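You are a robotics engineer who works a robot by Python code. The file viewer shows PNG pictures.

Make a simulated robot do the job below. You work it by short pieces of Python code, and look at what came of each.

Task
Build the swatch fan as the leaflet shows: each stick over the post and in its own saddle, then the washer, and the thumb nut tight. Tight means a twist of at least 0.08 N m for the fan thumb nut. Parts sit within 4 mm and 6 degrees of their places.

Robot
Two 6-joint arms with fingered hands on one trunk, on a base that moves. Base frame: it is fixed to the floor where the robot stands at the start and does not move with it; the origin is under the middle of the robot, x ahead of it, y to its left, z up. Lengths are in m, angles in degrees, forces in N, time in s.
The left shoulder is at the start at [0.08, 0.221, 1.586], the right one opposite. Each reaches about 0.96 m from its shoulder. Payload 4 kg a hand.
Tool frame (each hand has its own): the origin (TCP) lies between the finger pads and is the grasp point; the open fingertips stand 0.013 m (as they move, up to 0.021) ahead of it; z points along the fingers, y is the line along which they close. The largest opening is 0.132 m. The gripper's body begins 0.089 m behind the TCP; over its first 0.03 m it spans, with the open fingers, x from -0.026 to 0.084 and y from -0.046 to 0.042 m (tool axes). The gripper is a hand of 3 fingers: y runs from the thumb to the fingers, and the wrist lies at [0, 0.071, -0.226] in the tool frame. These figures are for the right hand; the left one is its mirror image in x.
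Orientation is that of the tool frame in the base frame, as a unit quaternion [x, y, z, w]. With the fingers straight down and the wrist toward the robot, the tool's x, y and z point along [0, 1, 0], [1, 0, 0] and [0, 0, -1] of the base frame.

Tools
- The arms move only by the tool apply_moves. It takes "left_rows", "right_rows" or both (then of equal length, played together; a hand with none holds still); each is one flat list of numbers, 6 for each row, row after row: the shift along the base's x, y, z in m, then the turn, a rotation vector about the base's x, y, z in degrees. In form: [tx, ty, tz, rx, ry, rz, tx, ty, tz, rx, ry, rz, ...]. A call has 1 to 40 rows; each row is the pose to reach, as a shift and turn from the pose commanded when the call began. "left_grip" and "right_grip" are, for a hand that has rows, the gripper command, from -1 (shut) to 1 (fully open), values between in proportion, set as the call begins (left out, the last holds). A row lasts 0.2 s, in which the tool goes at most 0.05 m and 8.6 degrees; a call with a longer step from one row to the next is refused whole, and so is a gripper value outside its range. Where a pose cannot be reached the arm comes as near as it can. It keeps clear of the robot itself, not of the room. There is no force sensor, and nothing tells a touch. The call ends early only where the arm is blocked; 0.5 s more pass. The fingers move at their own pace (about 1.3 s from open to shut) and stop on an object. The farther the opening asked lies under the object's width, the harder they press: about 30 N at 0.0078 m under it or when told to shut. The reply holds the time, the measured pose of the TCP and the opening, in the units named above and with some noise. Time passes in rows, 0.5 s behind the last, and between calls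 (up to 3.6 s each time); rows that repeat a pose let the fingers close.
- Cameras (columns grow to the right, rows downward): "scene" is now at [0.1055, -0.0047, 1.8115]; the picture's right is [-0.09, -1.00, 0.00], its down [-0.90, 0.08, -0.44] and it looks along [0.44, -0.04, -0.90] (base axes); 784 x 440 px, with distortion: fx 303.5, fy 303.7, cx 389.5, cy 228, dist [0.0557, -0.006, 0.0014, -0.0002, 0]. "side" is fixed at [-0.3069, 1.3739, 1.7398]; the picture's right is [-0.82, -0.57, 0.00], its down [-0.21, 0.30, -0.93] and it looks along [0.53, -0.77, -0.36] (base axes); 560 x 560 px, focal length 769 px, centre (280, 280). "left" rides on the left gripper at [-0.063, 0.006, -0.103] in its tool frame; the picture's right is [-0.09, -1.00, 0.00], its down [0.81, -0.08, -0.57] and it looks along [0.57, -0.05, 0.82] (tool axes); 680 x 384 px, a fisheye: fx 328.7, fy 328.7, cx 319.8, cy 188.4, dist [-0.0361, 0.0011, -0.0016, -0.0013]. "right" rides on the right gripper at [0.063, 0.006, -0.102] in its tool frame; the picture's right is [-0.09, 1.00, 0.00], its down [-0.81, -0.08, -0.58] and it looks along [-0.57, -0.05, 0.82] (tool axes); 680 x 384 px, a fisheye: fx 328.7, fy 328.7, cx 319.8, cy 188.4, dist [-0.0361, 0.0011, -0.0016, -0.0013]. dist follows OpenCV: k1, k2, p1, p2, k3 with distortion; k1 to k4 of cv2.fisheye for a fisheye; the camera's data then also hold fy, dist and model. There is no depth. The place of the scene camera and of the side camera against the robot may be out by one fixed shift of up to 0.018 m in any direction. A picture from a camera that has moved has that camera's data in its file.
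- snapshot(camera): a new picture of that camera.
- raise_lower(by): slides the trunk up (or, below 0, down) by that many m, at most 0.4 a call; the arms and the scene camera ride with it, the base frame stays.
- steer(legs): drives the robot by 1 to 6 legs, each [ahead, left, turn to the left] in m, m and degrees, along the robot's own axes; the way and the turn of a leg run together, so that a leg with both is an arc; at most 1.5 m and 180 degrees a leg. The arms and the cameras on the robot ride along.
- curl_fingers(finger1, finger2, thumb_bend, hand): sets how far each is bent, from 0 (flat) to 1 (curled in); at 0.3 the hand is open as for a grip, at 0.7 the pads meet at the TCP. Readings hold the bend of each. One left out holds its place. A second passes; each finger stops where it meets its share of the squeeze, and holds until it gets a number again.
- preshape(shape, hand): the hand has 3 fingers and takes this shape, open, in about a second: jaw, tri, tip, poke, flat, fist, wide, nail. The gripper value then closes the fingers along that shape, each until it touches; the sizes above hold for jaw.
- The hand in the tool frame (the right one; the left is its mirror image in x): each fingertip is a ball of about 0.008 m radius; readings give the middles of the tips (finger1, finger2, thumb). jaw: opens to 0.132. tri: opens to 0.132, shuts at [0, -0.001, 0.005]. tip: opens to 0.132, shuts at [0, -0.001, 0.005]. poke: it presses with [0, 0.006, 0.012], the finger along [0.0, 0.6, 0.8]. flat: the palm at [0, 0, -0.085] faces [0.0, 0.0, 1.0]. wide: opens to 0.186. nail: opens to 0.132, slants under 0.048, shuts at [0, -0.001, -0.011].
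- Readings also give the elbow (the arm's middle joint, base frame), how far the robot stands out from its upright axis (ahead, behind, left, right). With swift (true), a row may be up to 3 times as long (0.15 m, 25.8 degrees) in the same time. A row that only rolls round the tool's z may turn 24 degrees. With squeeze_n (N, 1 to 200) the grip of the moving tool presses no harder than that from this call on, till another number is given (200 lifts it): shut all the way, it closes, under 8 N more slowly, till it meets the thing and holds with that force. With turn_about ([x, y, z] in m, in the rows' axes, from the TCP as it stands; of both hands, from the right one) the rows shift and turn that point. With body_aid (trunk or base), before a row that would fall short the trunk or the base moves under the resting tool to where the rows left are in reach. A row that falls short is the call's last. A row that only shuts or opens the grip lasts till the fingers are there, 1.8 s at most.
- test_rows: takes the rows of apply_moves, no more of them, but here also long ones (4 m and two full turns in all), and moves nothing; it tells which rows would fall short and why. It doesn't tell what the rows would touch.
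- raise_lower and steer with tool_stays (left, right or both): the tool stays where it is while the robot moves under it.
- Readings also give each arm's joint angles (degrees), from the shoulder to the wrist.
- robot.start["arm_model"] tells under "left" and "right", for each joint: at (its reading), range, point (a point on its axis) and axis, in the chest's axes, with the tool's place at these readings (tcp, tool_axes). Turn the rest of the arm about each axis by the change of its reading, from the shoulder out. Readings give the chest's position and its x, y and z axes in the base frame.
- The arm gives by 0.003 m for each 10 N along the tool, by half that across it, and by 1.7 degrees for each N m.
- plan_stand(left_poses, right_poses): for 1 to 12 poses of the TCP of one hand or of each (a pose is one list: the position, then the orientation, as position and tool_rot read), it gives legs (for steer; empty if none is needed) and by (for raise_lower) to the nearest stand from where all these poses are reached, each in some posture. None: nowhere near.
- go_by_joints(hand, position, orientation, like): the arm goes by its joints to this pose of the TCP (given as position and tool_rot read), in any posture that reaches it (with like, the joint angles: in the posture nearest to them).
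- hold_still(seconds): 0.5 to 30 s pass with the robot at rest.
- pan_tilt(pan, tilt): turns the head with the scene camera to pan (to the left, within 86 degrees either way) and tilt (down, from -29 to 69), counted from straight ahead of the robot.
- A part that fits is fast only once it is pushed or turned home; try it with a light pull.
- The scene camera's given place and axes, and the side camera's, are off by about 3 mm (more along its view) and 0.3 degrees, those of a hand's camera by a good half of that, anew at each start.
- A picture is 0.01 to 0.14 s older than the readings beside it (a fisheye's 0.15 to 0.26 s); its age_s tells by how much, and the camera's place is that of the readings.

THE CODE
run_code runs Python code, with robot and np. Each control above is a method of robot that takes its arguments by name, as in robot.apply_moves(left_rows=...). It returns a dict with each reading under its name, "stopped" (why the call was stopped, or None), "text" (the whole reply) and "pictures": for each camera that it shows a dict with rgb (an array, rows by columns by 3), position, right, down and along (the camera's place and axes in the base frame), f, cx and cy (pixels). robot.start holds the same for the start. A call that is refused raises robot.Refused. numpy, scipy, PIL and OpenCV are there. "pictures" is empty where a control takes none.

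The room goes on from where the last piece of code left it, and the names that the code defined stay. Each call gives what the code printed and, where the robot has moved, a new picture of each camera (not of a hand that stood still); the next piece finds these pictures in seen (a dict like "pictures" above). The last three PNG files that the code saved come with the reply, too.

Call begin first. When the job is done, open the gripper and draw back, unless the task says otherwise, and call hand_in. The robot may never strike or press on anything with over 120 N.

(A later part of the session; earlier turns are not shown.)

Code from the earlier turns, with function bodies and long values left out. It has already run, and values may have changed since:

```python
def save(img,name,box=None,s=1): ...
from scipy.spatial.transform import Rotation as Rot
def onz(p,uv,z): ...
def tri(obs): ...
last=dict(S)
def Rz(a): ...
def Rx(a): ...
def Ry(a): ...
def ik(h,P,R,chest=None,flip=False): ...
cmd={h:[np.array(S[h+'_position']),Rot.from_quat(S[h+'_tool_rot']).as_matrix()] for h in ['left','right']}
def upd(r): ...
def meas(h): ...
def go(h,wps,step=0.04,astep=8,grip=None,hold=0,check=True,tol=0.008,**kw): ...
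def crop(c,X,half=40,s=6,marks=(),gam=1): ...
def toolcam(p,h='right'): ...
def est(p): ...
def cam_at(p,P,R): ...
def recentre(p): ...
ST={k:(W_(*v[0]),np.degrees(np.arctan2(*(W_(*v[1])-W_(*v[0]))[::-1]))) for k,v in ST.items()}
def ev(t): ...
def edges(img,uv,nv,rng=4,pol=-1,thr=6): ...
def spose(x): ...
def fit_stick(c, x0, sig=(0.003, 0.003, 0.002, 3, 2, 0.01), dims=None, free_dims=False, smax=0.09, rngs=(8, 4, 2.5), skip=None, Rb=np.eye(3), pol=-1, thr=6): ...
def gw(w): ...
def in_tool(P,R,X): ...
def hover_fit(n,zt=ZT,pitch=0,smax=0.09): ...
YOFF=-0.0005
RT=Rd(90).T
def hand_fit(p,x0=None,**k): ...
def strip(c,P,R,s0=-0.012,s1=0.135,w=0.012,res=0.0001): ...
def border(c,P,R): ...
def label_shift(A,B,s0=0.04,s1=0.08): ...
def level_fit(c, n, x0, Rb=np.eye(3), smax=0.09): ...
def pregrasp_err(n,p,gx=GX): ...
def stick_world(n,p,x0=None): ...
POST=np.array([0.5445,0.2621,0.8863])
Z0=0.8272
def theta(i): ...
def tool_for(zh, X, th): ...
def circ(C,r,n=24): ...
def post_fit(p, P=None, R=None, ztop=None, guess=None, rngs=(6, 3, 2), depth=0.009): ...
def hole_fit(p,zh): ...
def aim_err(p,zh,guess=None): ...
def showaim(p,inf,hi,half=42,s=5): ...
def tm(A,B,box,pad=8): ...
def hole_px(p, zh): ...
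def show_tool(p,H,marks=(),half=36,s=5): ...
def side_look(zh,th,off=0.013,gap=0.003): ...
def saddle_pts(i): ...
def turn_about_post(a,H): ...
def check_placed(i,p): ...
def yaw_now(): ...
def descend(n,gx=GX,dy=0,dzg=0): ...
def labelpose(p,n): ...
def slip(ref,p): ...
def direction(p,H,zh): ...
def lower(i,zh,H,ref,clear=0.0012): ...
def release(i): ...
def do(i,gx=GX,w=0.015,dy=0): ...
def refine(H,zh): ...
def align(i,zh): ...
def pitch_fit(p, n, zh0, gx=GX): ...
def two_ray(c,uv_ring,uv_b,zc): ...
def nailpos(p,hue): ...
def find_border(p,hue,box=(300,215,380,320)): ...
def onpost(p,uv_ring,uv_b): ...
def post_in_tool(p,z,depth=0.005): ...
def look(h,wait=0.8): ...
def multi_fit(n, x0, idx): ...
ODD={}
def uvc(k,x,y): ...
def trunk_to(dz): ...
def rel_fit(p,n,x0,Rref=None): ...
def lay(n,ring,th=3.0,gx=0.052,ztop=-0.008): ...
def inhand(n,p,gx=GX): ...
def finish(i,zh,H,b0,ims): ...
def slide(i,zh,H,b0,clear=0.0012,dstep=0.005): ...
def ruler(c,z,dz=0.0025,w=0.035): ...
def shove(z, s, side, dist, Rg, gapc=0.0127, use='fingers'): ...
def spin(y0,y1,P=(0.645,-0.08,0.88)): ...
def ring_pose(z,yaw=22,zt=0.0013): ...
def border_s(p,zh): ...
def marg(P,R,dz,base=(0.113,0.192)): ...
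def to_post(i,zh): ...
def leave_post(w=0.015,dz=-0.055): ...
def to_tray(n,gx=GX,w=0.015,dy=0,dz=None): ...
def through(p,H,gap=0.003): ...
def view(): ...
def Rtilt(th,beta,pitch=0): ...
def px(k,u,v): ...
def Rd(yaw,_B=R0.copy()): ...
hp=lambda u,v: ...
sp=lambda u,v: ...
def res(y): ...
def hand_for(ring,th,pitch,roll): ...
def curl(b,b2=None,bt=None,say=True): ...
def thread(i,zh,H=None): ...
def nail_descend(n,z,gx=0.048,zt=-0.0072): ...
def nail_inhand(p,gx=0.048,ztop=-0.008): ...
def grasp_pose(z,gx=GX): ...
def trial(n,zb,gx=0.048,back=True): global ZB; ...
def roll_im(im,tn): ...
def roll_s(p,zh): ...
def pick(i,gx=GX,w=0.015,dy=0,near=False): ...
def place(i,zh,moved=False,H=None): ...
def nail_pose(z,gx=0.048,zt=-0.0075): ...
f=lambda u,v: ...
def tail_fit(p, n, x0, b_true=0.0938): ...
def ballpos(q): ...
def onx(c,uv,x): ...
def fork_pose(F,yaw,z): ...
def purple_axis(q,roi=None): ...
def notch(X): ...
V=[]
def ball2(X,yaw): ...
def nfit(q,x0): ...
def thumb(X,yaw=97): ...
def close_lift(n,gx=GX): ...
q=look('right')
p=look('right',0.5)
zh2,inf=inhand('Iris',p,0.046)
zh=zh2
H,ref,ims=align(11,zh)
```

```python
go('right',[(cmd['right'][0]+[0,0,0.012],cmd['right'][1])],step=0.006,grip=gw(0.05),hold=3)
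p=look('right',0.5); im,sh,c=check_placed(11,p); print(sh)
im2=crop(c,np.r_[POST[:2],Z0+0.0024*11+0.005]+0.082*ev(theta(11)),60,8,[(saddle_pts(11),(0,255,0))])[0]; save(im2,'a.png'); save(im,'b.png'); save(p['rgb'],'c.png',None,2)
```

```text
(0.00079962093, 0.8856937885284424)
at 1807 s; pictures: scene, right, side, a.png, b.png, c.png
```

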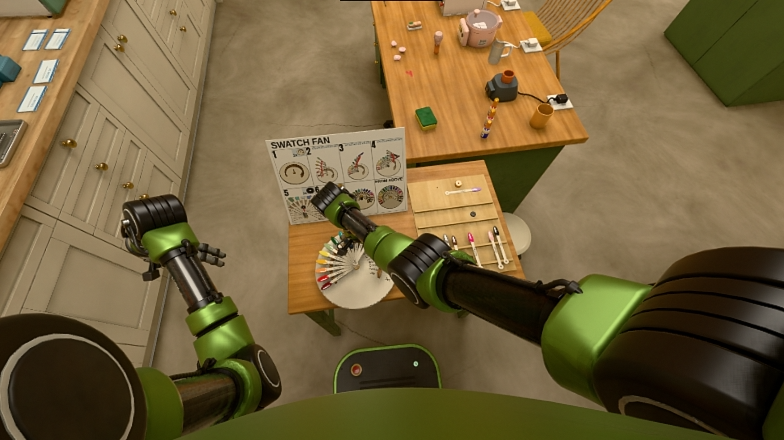

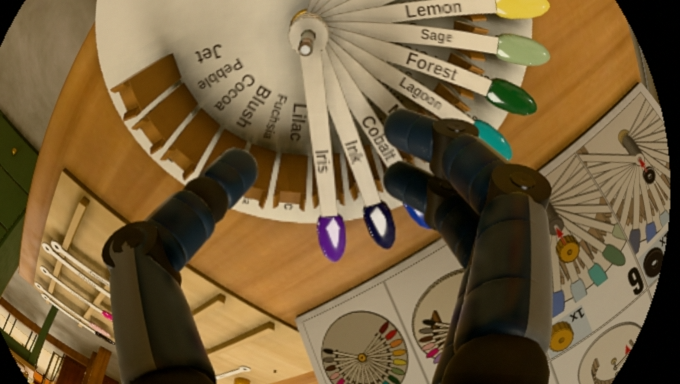

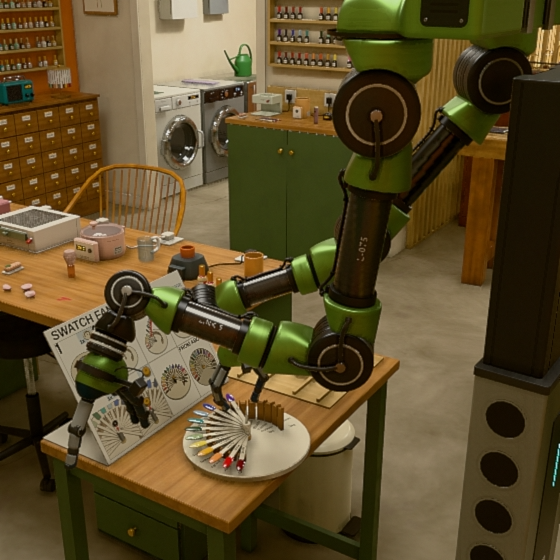

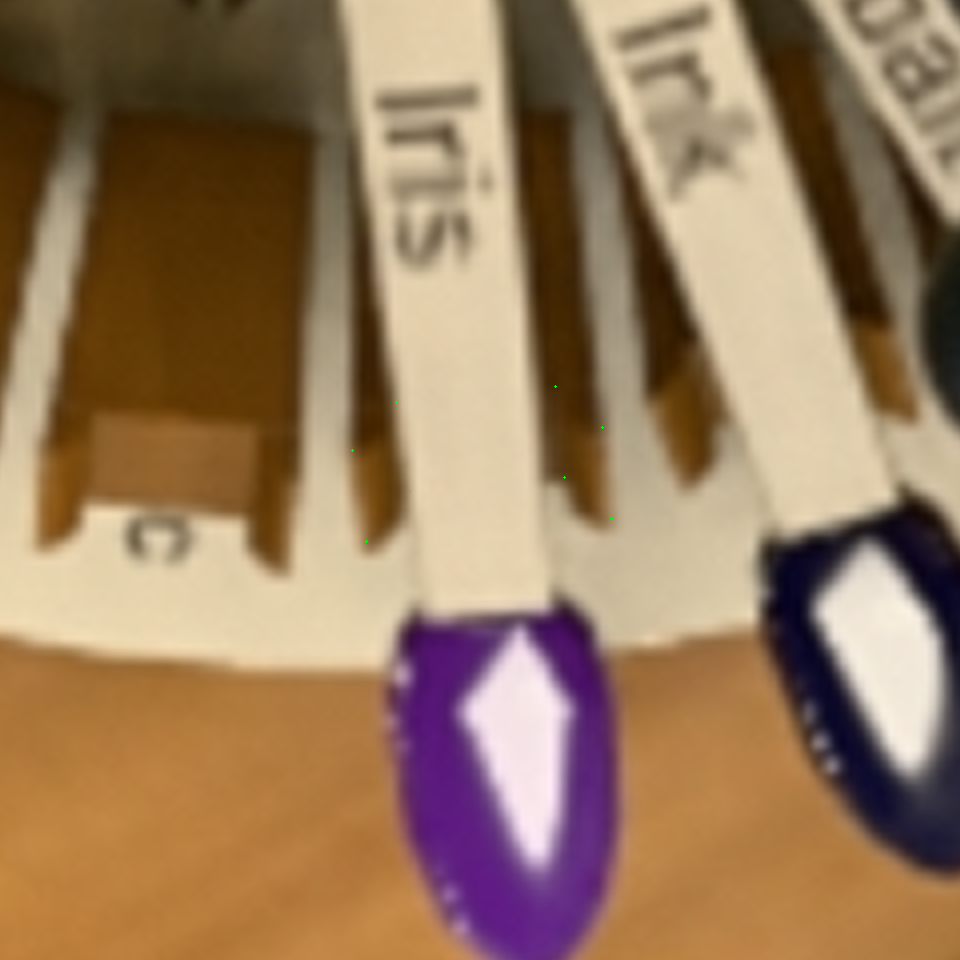

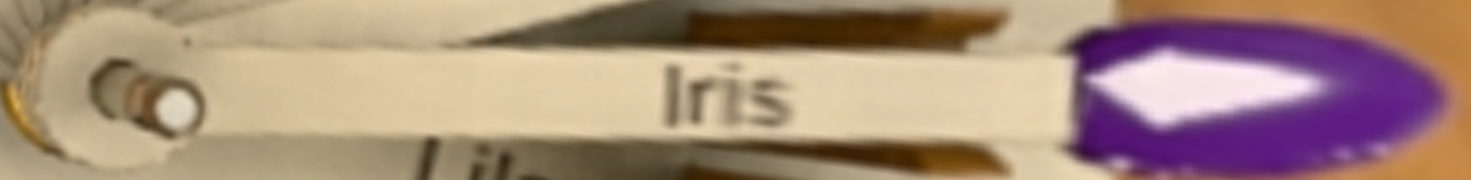

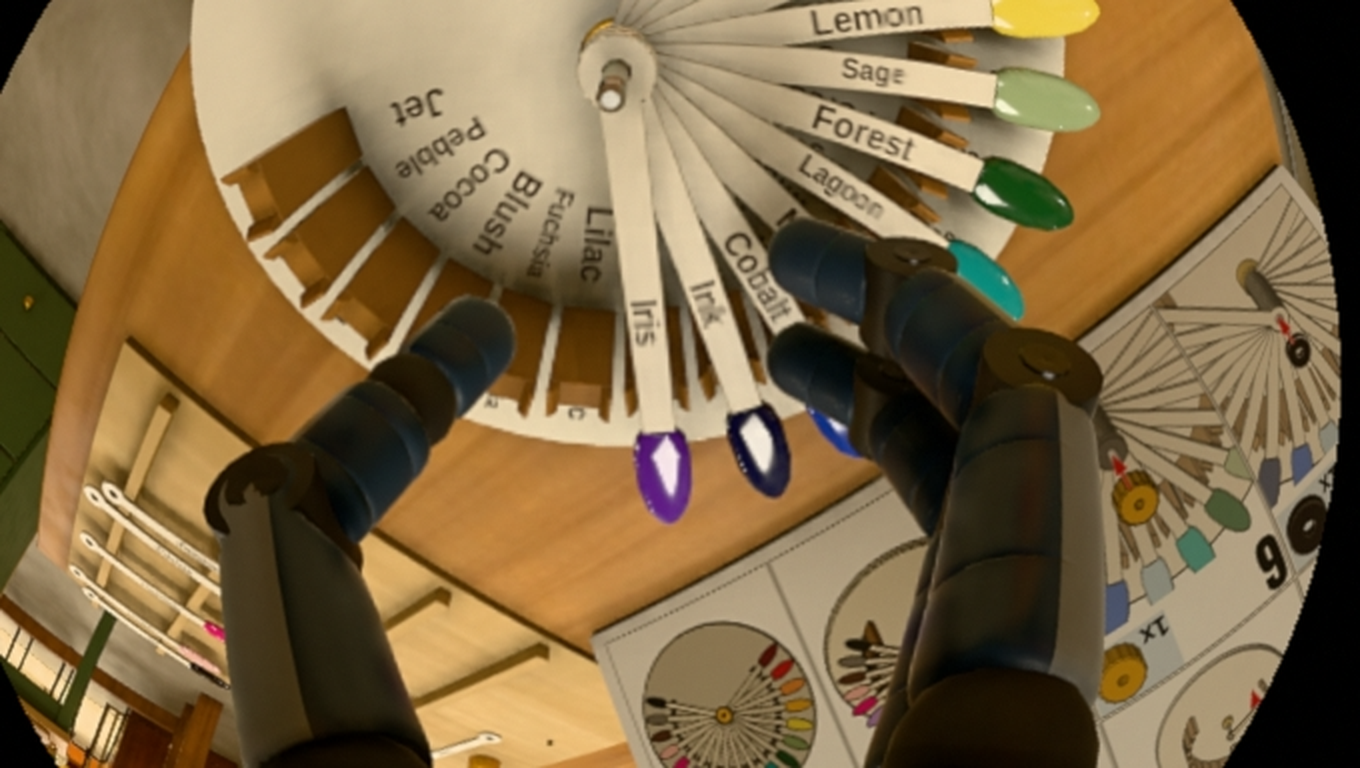

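```python
print(last['stands out'], cmd['left'][0], ODD)
for dz in (-0.1,-0.15,-0.2,-0.25,-0.3,-0.35):
    out=[]
    for Pk,Rk in (([0.809,-0.136,0.804],Rd(3)),([0.809,-0.136,0.804],Rd(183)),([0.809,-0.136,0.85],Rd(183)),([0.838,-0.135,0.82],Rd(93)),([0.838,-0.135,0.82],Rd(120)),([0.838,-0.135,0.86],Rd(120)),([0.70,-0.05,0.815],Rd(273)),([0.70,-0.05,0.815],Rd(93))):
        q_,m=ik('right',np.array(Pk),Rk,np.array([0.113,0.192,1.585+dz])); out.append((round(float(m)),int(q_[6])))
    print(dz,out)
```

```text
[0.576, 0.29, 0.554, 0.319] [0.5269 0.6646 1.0381] {'Lemon': array([   0.8558,   -0.009 ,    0.8104, -176.9727,   -4.7436,    0.    ]), 'Cobalt': array([0.715 , 0.021 , 0.8222, 2.5844, 5.0343, 0.    ]), 'Lilac': array([  0.807 ,  -0.0879,   0.8102, -87.1203,  -0.0652,   0.    ])}
-0.1 [(-61, -10), (-50, 143), (15, 157), (-56, -75), (-54, -94), (-51, -97), (29, 70), (34, -79)]
-0.15 [(-59, -10), (14, 157), (11, 160), (-53, -77), (-51, -97), (32, -109), (20, 76), (26, -85)]
-0.2 [(-56, -11), (11, 161), (9, 163), (-51, -80), (35, -111), (46, -117), (13, 82), (19, -91)]
-0.25 [(-54, -11), (9, 163), (7, 164), (31, -90), (45, -118), (39, -122), (7, 88), (13, -96)]
-0.3 [(-52, -12), (7, 164), (6, 166), (26, -96), (38, -123), (33, -126), (2, 93), (7, -101)]
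-0.35 [(-51, -12), (6, 166), (5, 167), (20, -102), (32, -127), (27, -130), (-4, 99), (2, -107)]
at 1807 s; pictures: none, as the robot has not moved
```

```python
leave_post(0.04,-0.055)
go('right',[([0.68,-0.07,0.875],Rd(45))],step=0.03); trunk_to(-0.11)
go('right',[([0.68,-0.09,0.875],Rd(-40)),([0.72,-0.11,0.875],Rd(-120))],step=0.03,astep=8); trunk_to(-0.15)
go('right',[([0.80,-0.125,0.865],Rd(-177))],step=0.03,astep=8)
V=[]; q=view(); c=V[-1]; save(q['rgb'],'a.png',None,2); print(last['right_joint angles'])
```

```text
trunk -0.055 [-0.5  0.8  0.6]
trunk -0.11 [ 0.2 -0.2 -1.4]
Traceback (most recent call last):
  File "code244", line 3, in <module>
    go('right',[([0.68,-0.09,0.875],Rd(-40)),([0.72,-0.11,0.875],Rd(-120))],step=0.03,astep=8); trunk_to(-0.15)
    ~~^^^^^^^^^^^^^^^^^^^^^^^^^^^^^^^^^^^^^^^^^^^^^^^^^^^^^^^^^^^^^^^^^^^^^^^^^^^^^^^^^^^^^^^^
  File "code20", line 9, in go
    if 'every row is in reach' not in t: raise Short(t)
                                         ^^^^^^^^^^^^^^
Short: right hand would fall short: row 1, 2, 3, 4, 5, 6, 7, 8, 9, 10, 11, 12, 13, 14, 15, 16, 17, 18, 19, 20, 21 (row 1: joint 5 at its end (1 is at the shoulder); short by 0.002 m and 6.0 degrees; another posture of the arm reaches the last pose; with body_aid the robot looks for a place from which the rows are in reach)
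right fingertips at the last pose, as now bent (base frame): [[0.716, -0.14, 0.871], [0.695, -0.128, 0.871], [0.734, -0.085, 0.872]]
at 1818 s; pictures: scene, right, left, side
```

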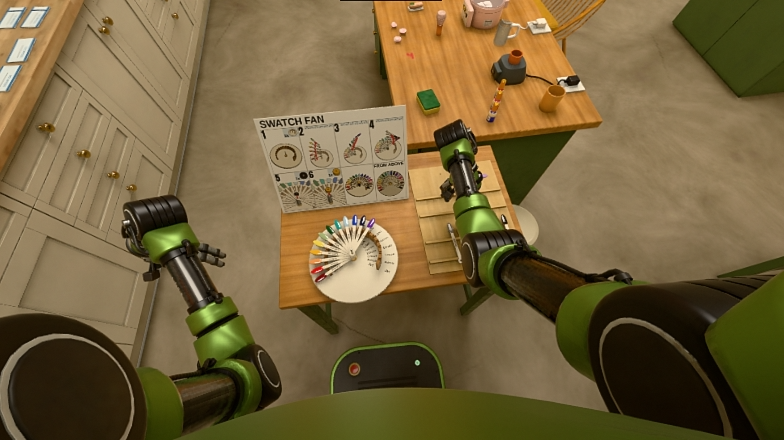

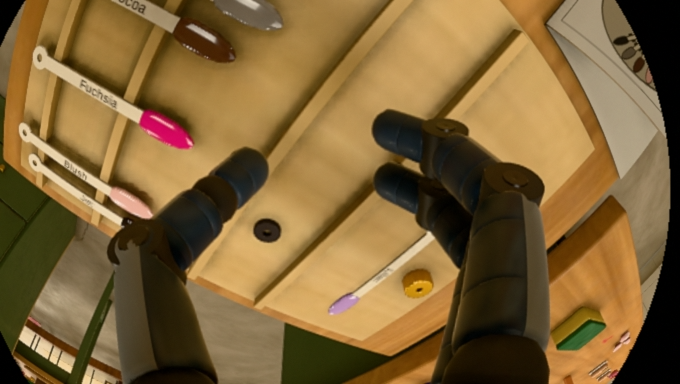

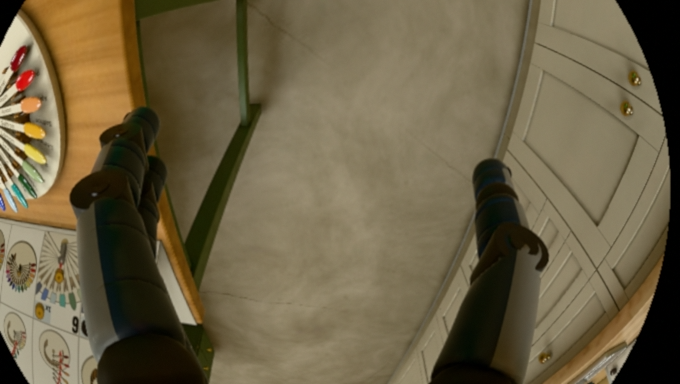

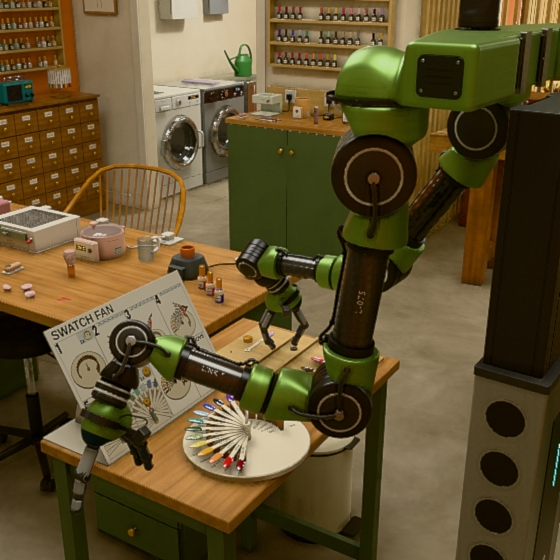

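```python
print(last['right_joint angles'],cmd['right'][0],meas('right')[0], np.degrees(Rot.from_matrix(meas('right')[1]@Rd(45).T).as_rotvec()))
for dz in (-0.07,-0.09,-0.11,-0.15):
  for x,z_ in ((0.62,0.85),(0.66,0.85),(0.69,0.85),(0.72,0.85)):
    print(dz,x,[round(float(marg([x,-0.08,z_],Rd(y),dz))) for y in (93,45,0,-45,-90,-135,-177)])
```

```text
[-0.7, 25.8, 0.0, 61.4, -29.3, -114.9, -49.9] [ 0.6802 -0.0702  0.8736] [ 0.6803 -0.0699  0.8739] [ 0.062  -0.1498 -0.178 ]
-0.07 0.62 [30, 6, -3, 2, 21, 48, 8]
-0.07 0.66 [32, 10, 3, 7, 24, 50, 7]
-0.07 0.69 [34, 15, -50, 14, 27, 52, 6]
-0.07 0.72 [37, -51, -53, -52, 31, 54, 6]
-0.09 0.62 [27, 3, -7, -2, 18, 45, 7]
-0.09 0.66 [29, 6, -2, 3, 21, 47, 6]
-0.09 0.69 [31, 10, 5, 8, 23, 49, 6]
-0.09 0.72 [34, 19, -52, -50, 27, 51, 5]
-0.11 0.62 [24, 0, -11, -5, 15, 42, 6]
-0.11 0.66 [26, 3, -6, -1, 18, 44, 6]
-0.11 0.69 [28, 6, -1, 3, 20, 46, 5]
-0.11 0.72 [30, 12, -50, 10, 23, 48, 5]
-0.15 0.62 [19, -6, -18, -11, 10, 37, 5]
-0.15 0.66 [21, -3, -14, -8, 12, 39, 4]
-0.15 0.69 [23, -1, -10, -4, 15, 40, 4]
-0.15 0.72 [25, 3, -4, 0, 17, 42, 4]
at 1818 s; pictures: none, as the robot has not moved
```

```python
L_=Ry(-14)
go('right',[([0.68,-0.07,0.862],L_@Rd(48))],step=0.02,astep=5)
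go('right',[([0.69,-0.08,0.862],L_@Rd(0)),([0.70,-0.09,0.862],L_@Rd(-60)),([0.72,-0.11,0.865],Rd(-120))],step=0.03,astep=8); trunk_to(-0.15)
go('right',[([0.80,-0.125,0.86],Rd(-177))],step=0.03,astep=8)
V=[]; q=view(); c=V[-1]; save(q['rgb'],'a.png',None,2); print(last['right_joint angles'])
```

```text
trunk -0.15 [ 0.5 -0.3  1.2]
post [542.1 259.7] 0 [ 0.8003 -0.1252  0.8605]
[10.7, 26.7, 0.0, 64.5, 11.4, -52.4, 162.4]
at 1830 s; pictures: scene, right, left, side, a.png
```

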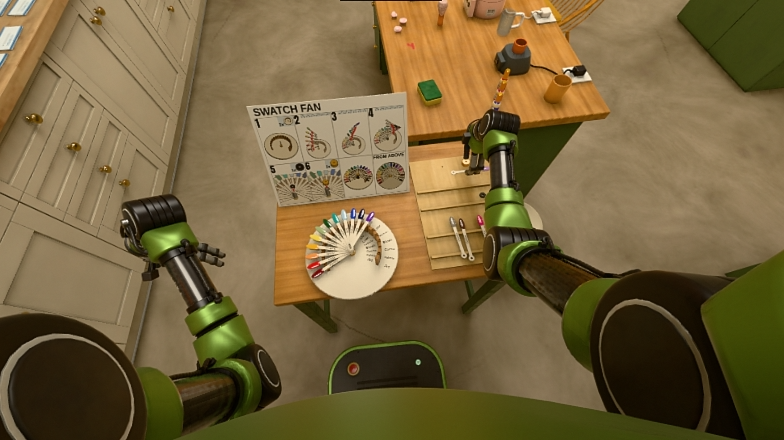

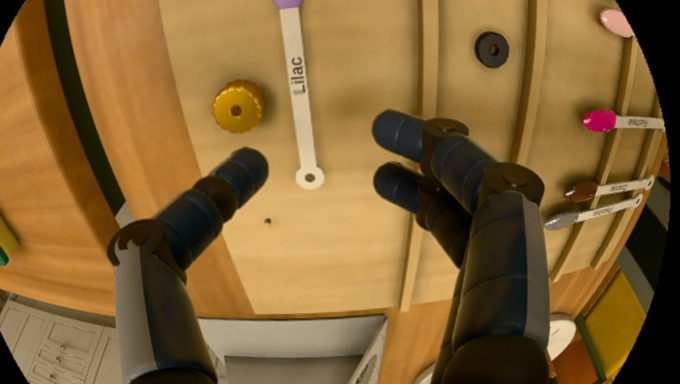

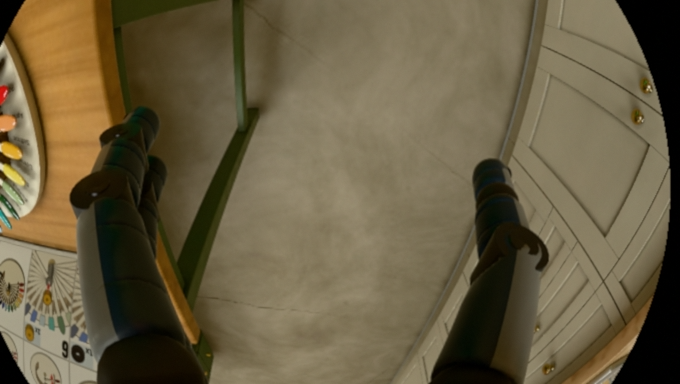

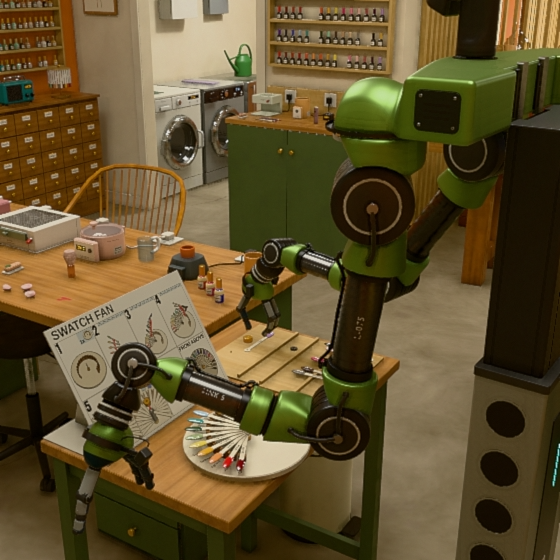

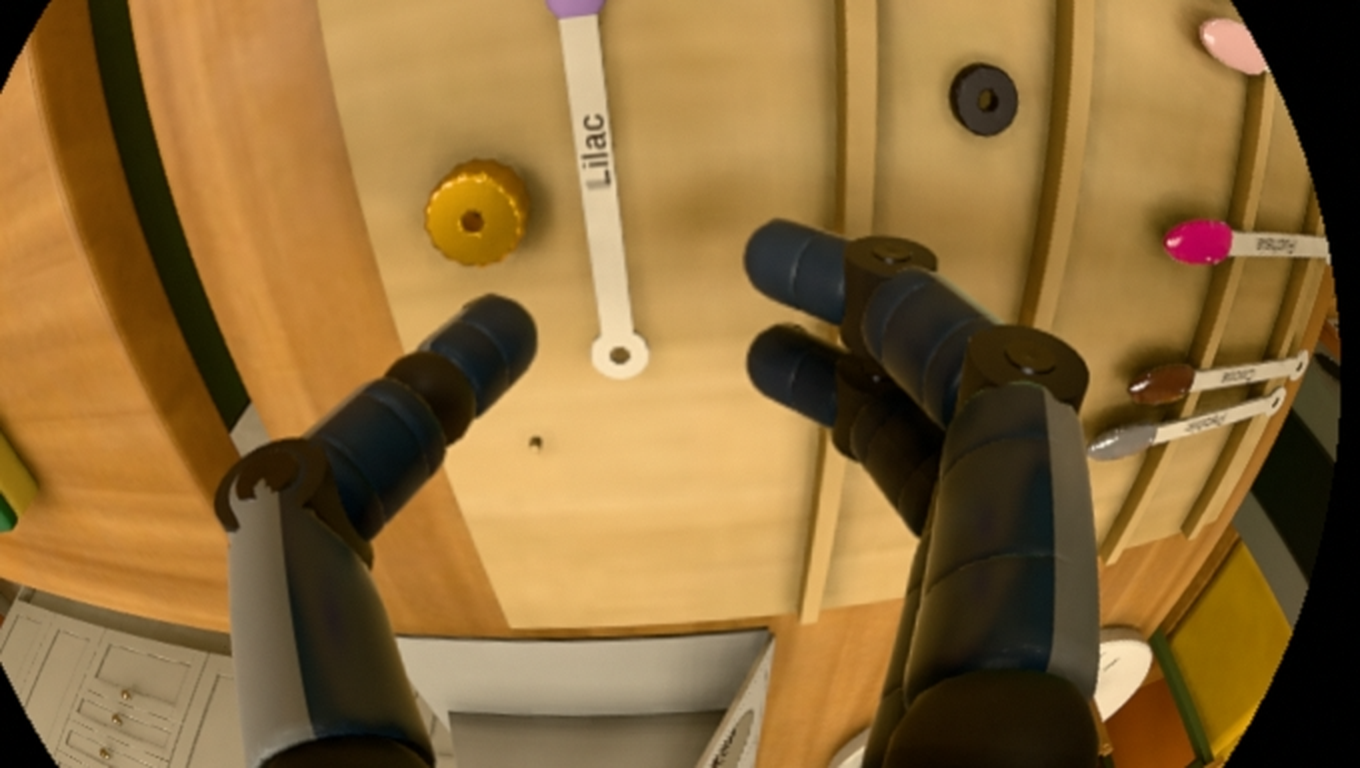

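```python
recentre(q)
z,inf=level_fit(c,'Lilac',[0.807,-0.088,0.8107,-87.1,0,0]); print(z[:3]*1000,z[3],inf['n'],inf['q'])
for zt in (0.817,0.82):
    N=onz(c,[[236,110.5],[212.5,112],[260,111],[237,133.5]],zt); P_,R_=spose(z); print(N*1000,((N-P_)@R_*1000).round(1))
print(onz(c,[[494,50],[478,50],[509,50],[493,68]],0.8113)*1000)
save(np.hstack([crop(c,N[0],40,10,gam=0.8)[0],crop(c,onz(c,[[494,50]],0.8113)[0],40,10,gam=0.6)[0]]),'a.png')
```

```text
[807.8235 -87.9783 811.0993] -87.00215240692967 [34, 24, 106] 0.56
[[ 841.9812 -133.1259  817.    ]
 [ 854.5526 -133.4754  817.    ]
 [ 829.7795 -131.8721  817.    ]
 [ 843.428  -120.3429  817.    ]] [[46.9 31.7  5.9]
 [47.9 44.3  5.9]
 [45.  19.6  5.9]
 [34.2 33.9  5.9]]
[[ 841.1062 -134.2555  820.    ]
 [ 853.4265 -134.5981  820.    ]
 [ 829.1483 -133.0268  820.    ]
 [ 842.5241 -121.728   820.    ]] [[48.  30.8  8.9]
 [48.9 43.1  8.9]
 [46.1 18.9  8.9]
 [35.5 32.9  8.9]]
[[ 708.6083 -164.1683  811.3   ]
 [ 718.403  -163.0111  811.3   ]
 [ 698.9126 -165.4474  811.3   ]
 [ 707.9063 -154.0897  811.3   ]]
at 1830 s; pictures: a.png
```

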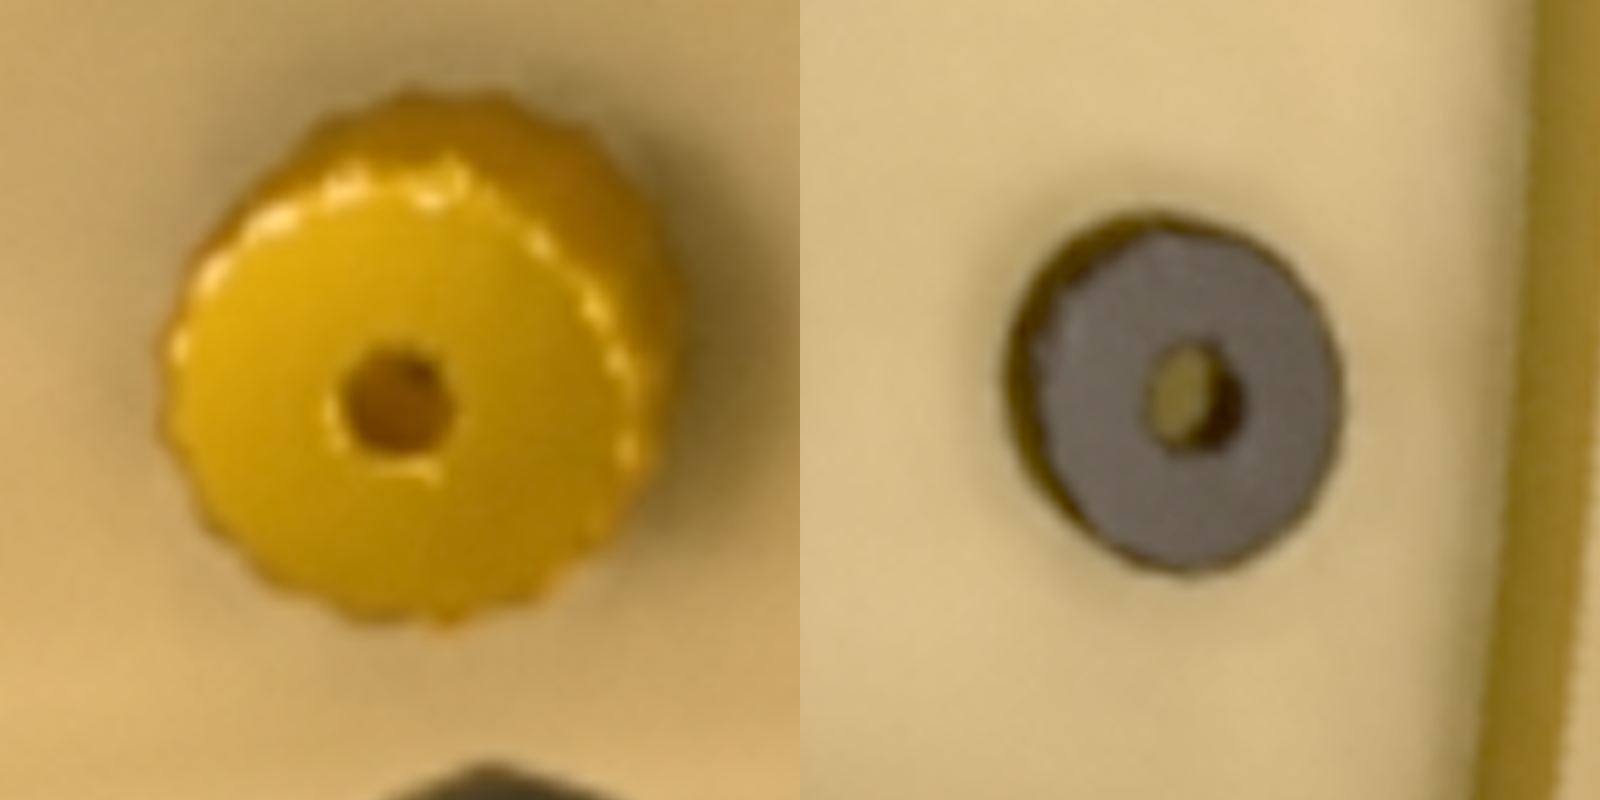

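```python
def nail_pose_rev(z,s,zt,nr=3.0):
    P,R=spose(z); Rt=R@Rx(-nr)@Rd(-90); return P+R@[s,0,0]-Rt@[0,YOFF,zt],Rt
z[2]=0.8107
Pg,Rg=nail_pose_rev(z,0.073,-0.0058); print(Pg,Rg.round(2))
go('right',[(Pg+[0,0,0.05],Rg)],step=0.02)
upd(robot.preshape(shape='nail',hand='right')); go('right',[tuple(cmd['right'])],grip=gw(0.019),hold=6)
go('right',[(Pg+[0,0,0.016],Rg)],step=0.008)
q=view(); c=V[-1]; recentre(q)
z2,inf=fit_stick(c,z[:6],sig=(.003,.003,1e-6,3,1e-3,1e-3),rngs=(5,3,2)); print(z2[:3]*1000,z2[3],inf['n'])
Pg,Rg=nail_pose_rev(z2,0.073,-0.0058)
for dz in (0.005,0.001,-0.0005,-0.002):
    go('right',[(Pg+[0,0,dz],Rg)],step=0.003); q=look('right',0.6); Pe,Re=est(q)
    print(dz,'cmd',round(cmd['right'][0][2],4),'est',round(Pe[2],4),(np.array(last['right_fingertips'])*1000).round(1).tolist())
    if Pe[2]-cmd['right'][0][2]>0.0017: break
save(q['rgb'],'a.png',None,2)
```

```text
[ 0.8108 -0.1609  0.8049] [[ 0.05 -1.   -0.05]
 [-1.   -0.05 -0.  ]
 [-0.    0.05 -1.  ]]
post [542.1 259.7] 0 [ 0.81   -0.1615  0.8204]
[807.5602 -88.0154 810.7   ] -86.96655233055898 [35, 24, 105]
0.005 cmd 0.8099 est 0.8098 [[11.5, 17.5, -10.9], [-11.9, 18.3, -10.2], [-0.2, -17.4, -12.4]]
0.001 cmd 0.8059 est 0.8053 [[11.5, 17.5, -10.9], [-11.9, 18.3, -10.2], [-0.2, -17.4, -12.4]]
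-0.0005 cmd 0.8044 est 0.8047 [[11.5, 17.5, -10.9], [-11.9, 18.3, -10.2], [-0.2, -17.4, -12.4]]
-0.002 cmd 0.8029 est 0.8046 [[11.5, 17.5, -10.9], [-11.9, 18.3, -10.2], [-0.2, -17.4, -12.4]]
at 1843 s; pictures: scene, right, side, a.png
```

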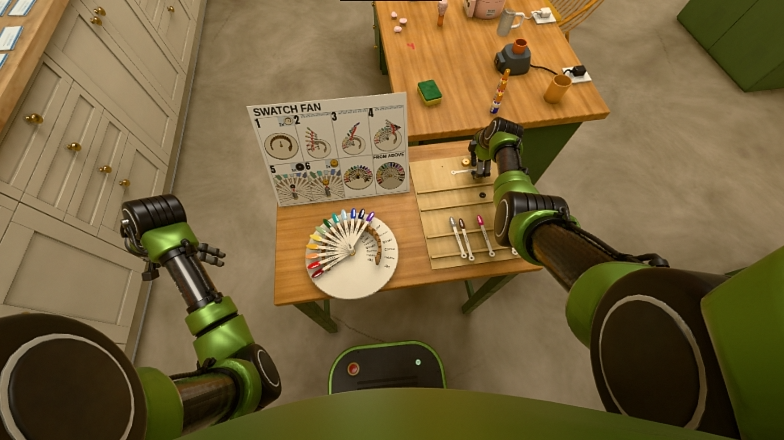

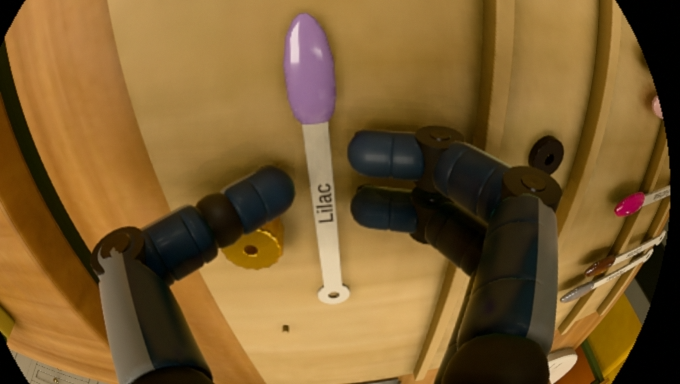

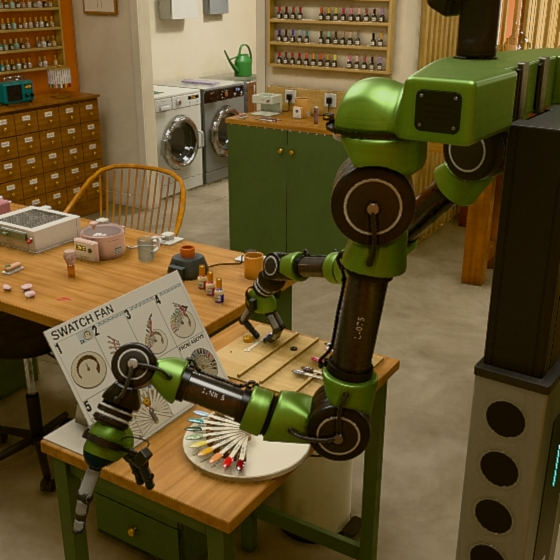

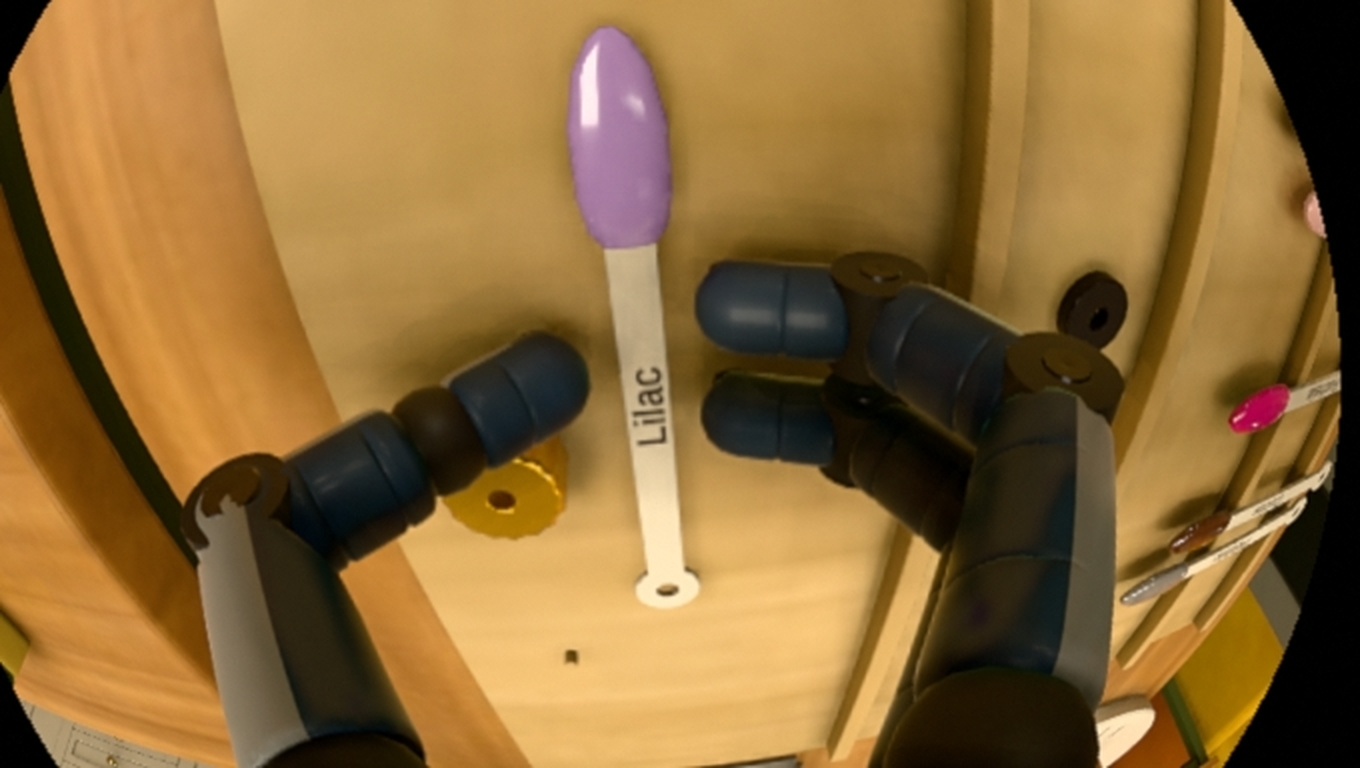

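```python
NUTV=[V[0],cam_at(q,*est(q))]
X,r=tri([(NUTV[0],np.array([236,110.5])),(NUTV[1],np.array([250.5,250]))]); print('nut top',X*1000,r); NUT=X
go('right',[tuple(cmd['right'])],grip=-1,hold=1,squeeze_n=5); q0=look('right',0.6); print(last['right_gripper_width'],last['right_fingertips'],est(q0)[0])
P,R=cmd['right']; go('right',[(P+[0,0,0.010],R)],step=0.005); q1=look('right',1.0); print(last['right_gripper_width'],last['right_fingertips'])
save(np.hstack([q['rgb'][0:340,200:440] for q in (q0,q1)]),'a.png',None,2.5)
```

```text
nut top [ 840.8077 -134.4919  820.5935] [array([ 0.2, -0. ]), array([-0.3,  0.1])]
0.0005 [[0.0127, 0.0096, -0.0109], [-0.012, 0.0086, -0.0095], [0.0002, -0.0079, -0.013]] [ 0.8108 -0.1606  0.804 ]
0.0 [[0.0118, 0.0077, -0.01], [-0.012, 0.0086, -0.0095], [0.0007, -0.0088, -0.0133]]
at 1848 s; pictures: scene, right, side, a.png
```

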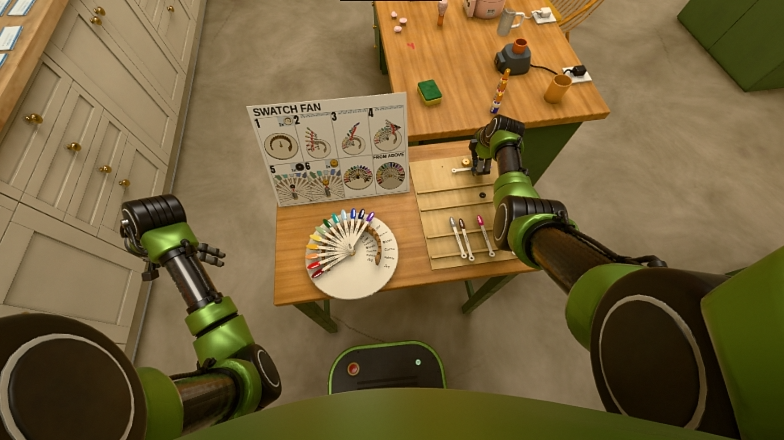

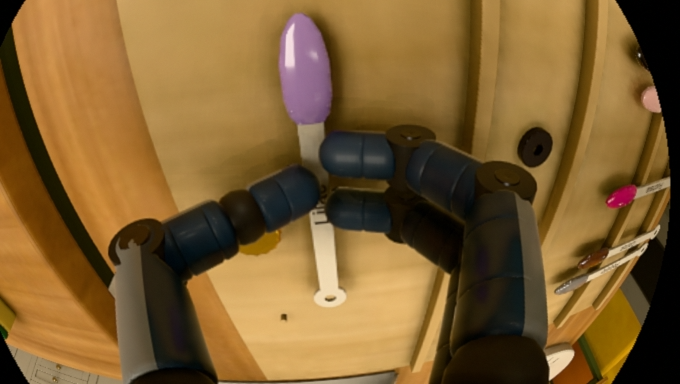

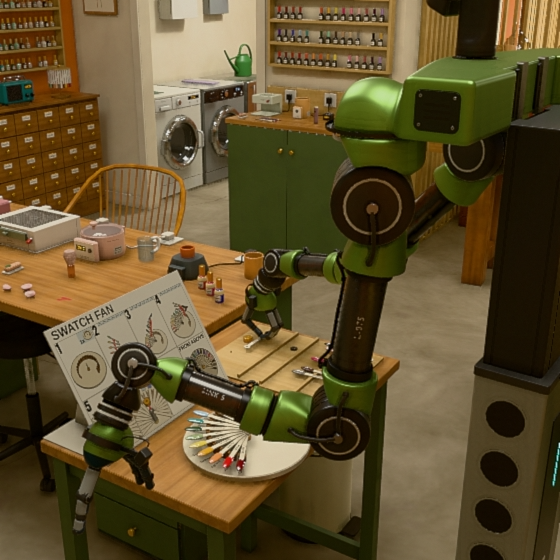

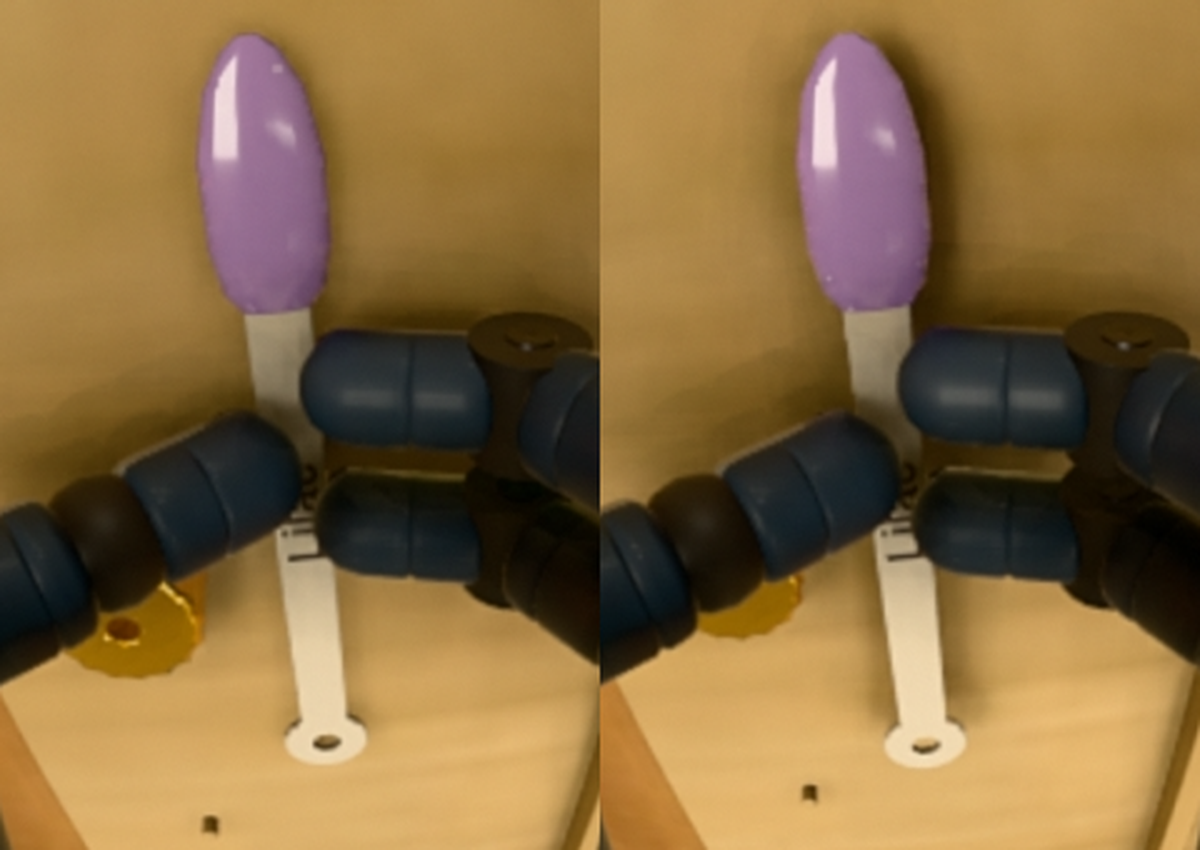

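```python
P,R=cmd['right']; go('right',[(P+[0,0,0.025],R)],step=0.008)
RTr=Rz(180)@RT
def rev_fit(q):
    zn,inf=fit_stick(toolcam(q),[-0.073,-0.002,-0.0073,0,0,0],sig=(.003,.003,1e-6,3,1e-3,1e-3),Rb=RT@Rz(180),skip=(0.05,0.095),rngs=(6,3,2)); print((zn[:3]*1000).round(1),zn[3].round(1),inf['n'],inf['rms']); return zn
zn=rev_fit(look('right'))
go('right',[([0.74,-0.11,0.842],Rz(-135)@Rx(0)@Rd(0)),([0.68,-0.06,0.842],Rd(-100))],step=0.015,astep=4)
trunk_to(-0.06)
R1=Rz(3)@Rx(-2)@Rd(-90)
go('right',[([0.571,0.002,0.838],R1)],step=0.015,astep=4)
q=look('right'); zn=rev_fit(q); recentre(q); save(q['rgb'],'a.png',None,2)
```

```text
[-72.7  -2.6  -7.3] -0.5 [33, 24, 46] 0.29
trunk -0.06 [-0.7  1.2  0.5]
[-70.6  -1.6  -7.3] 0.0 [27, 24, 52] 0.25
at 1862 s; pictures: scene, right, left, side, a.png
```

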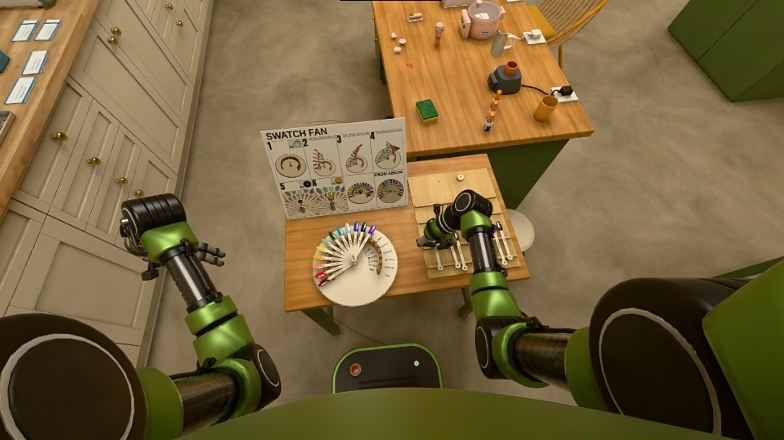

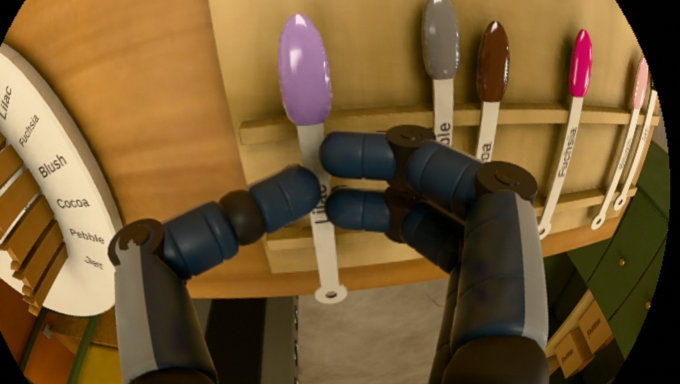

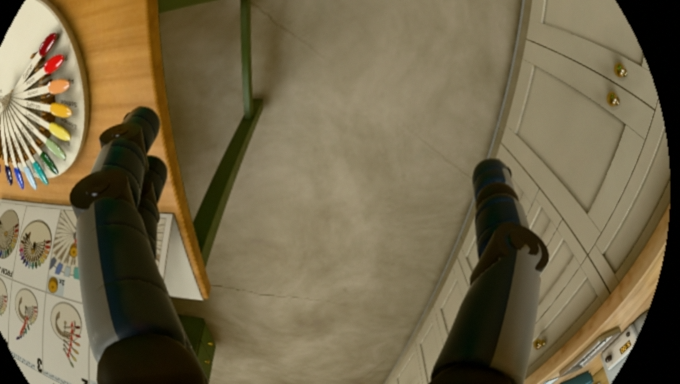

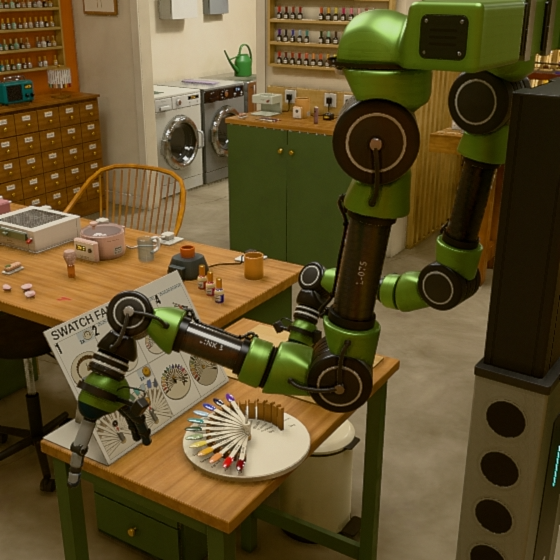

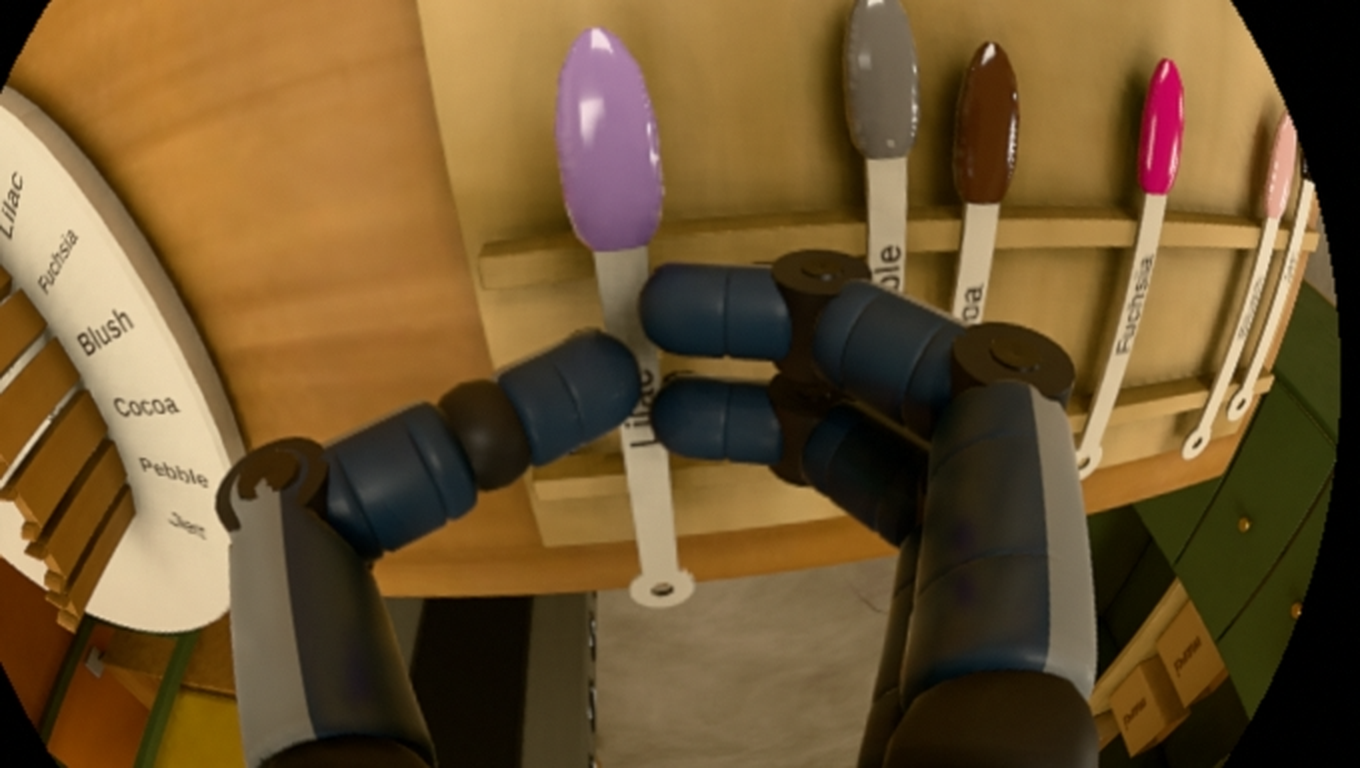

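```python
go('right',[([0.5702,0.0,0.822],R1)],step=0.005); recentre(look('right'))
go('right',[([0.5702,0.0,0.8160],R1)],step=0.002); q0=look('right',0.5)
go('right',[tuple(cmd['right'])],grip=gw(0.022),hold=4); q1=look('right',0.5)
go('right',[([0.5702,0.0,0.85],R1)],step=0.006); q2=look('right',0.5)
save(np.hstack([q['rgb'][0:340,200:440] for q in (q0,q1,q2)]),'a.png',None,2.2)
ST['Lilac']=(np.array([0.498,-0.002]),3.0); z=stick_world('Lilac',q2); ST['Lilac']=(z[:2],z[3])
```

```text
Lilac world [497.067    0.2586 820.2241] [2.2 0. ] [33, 24, 106] 0.15 0.67
at 1871 s; pictures: scene, right, side, a.png
```

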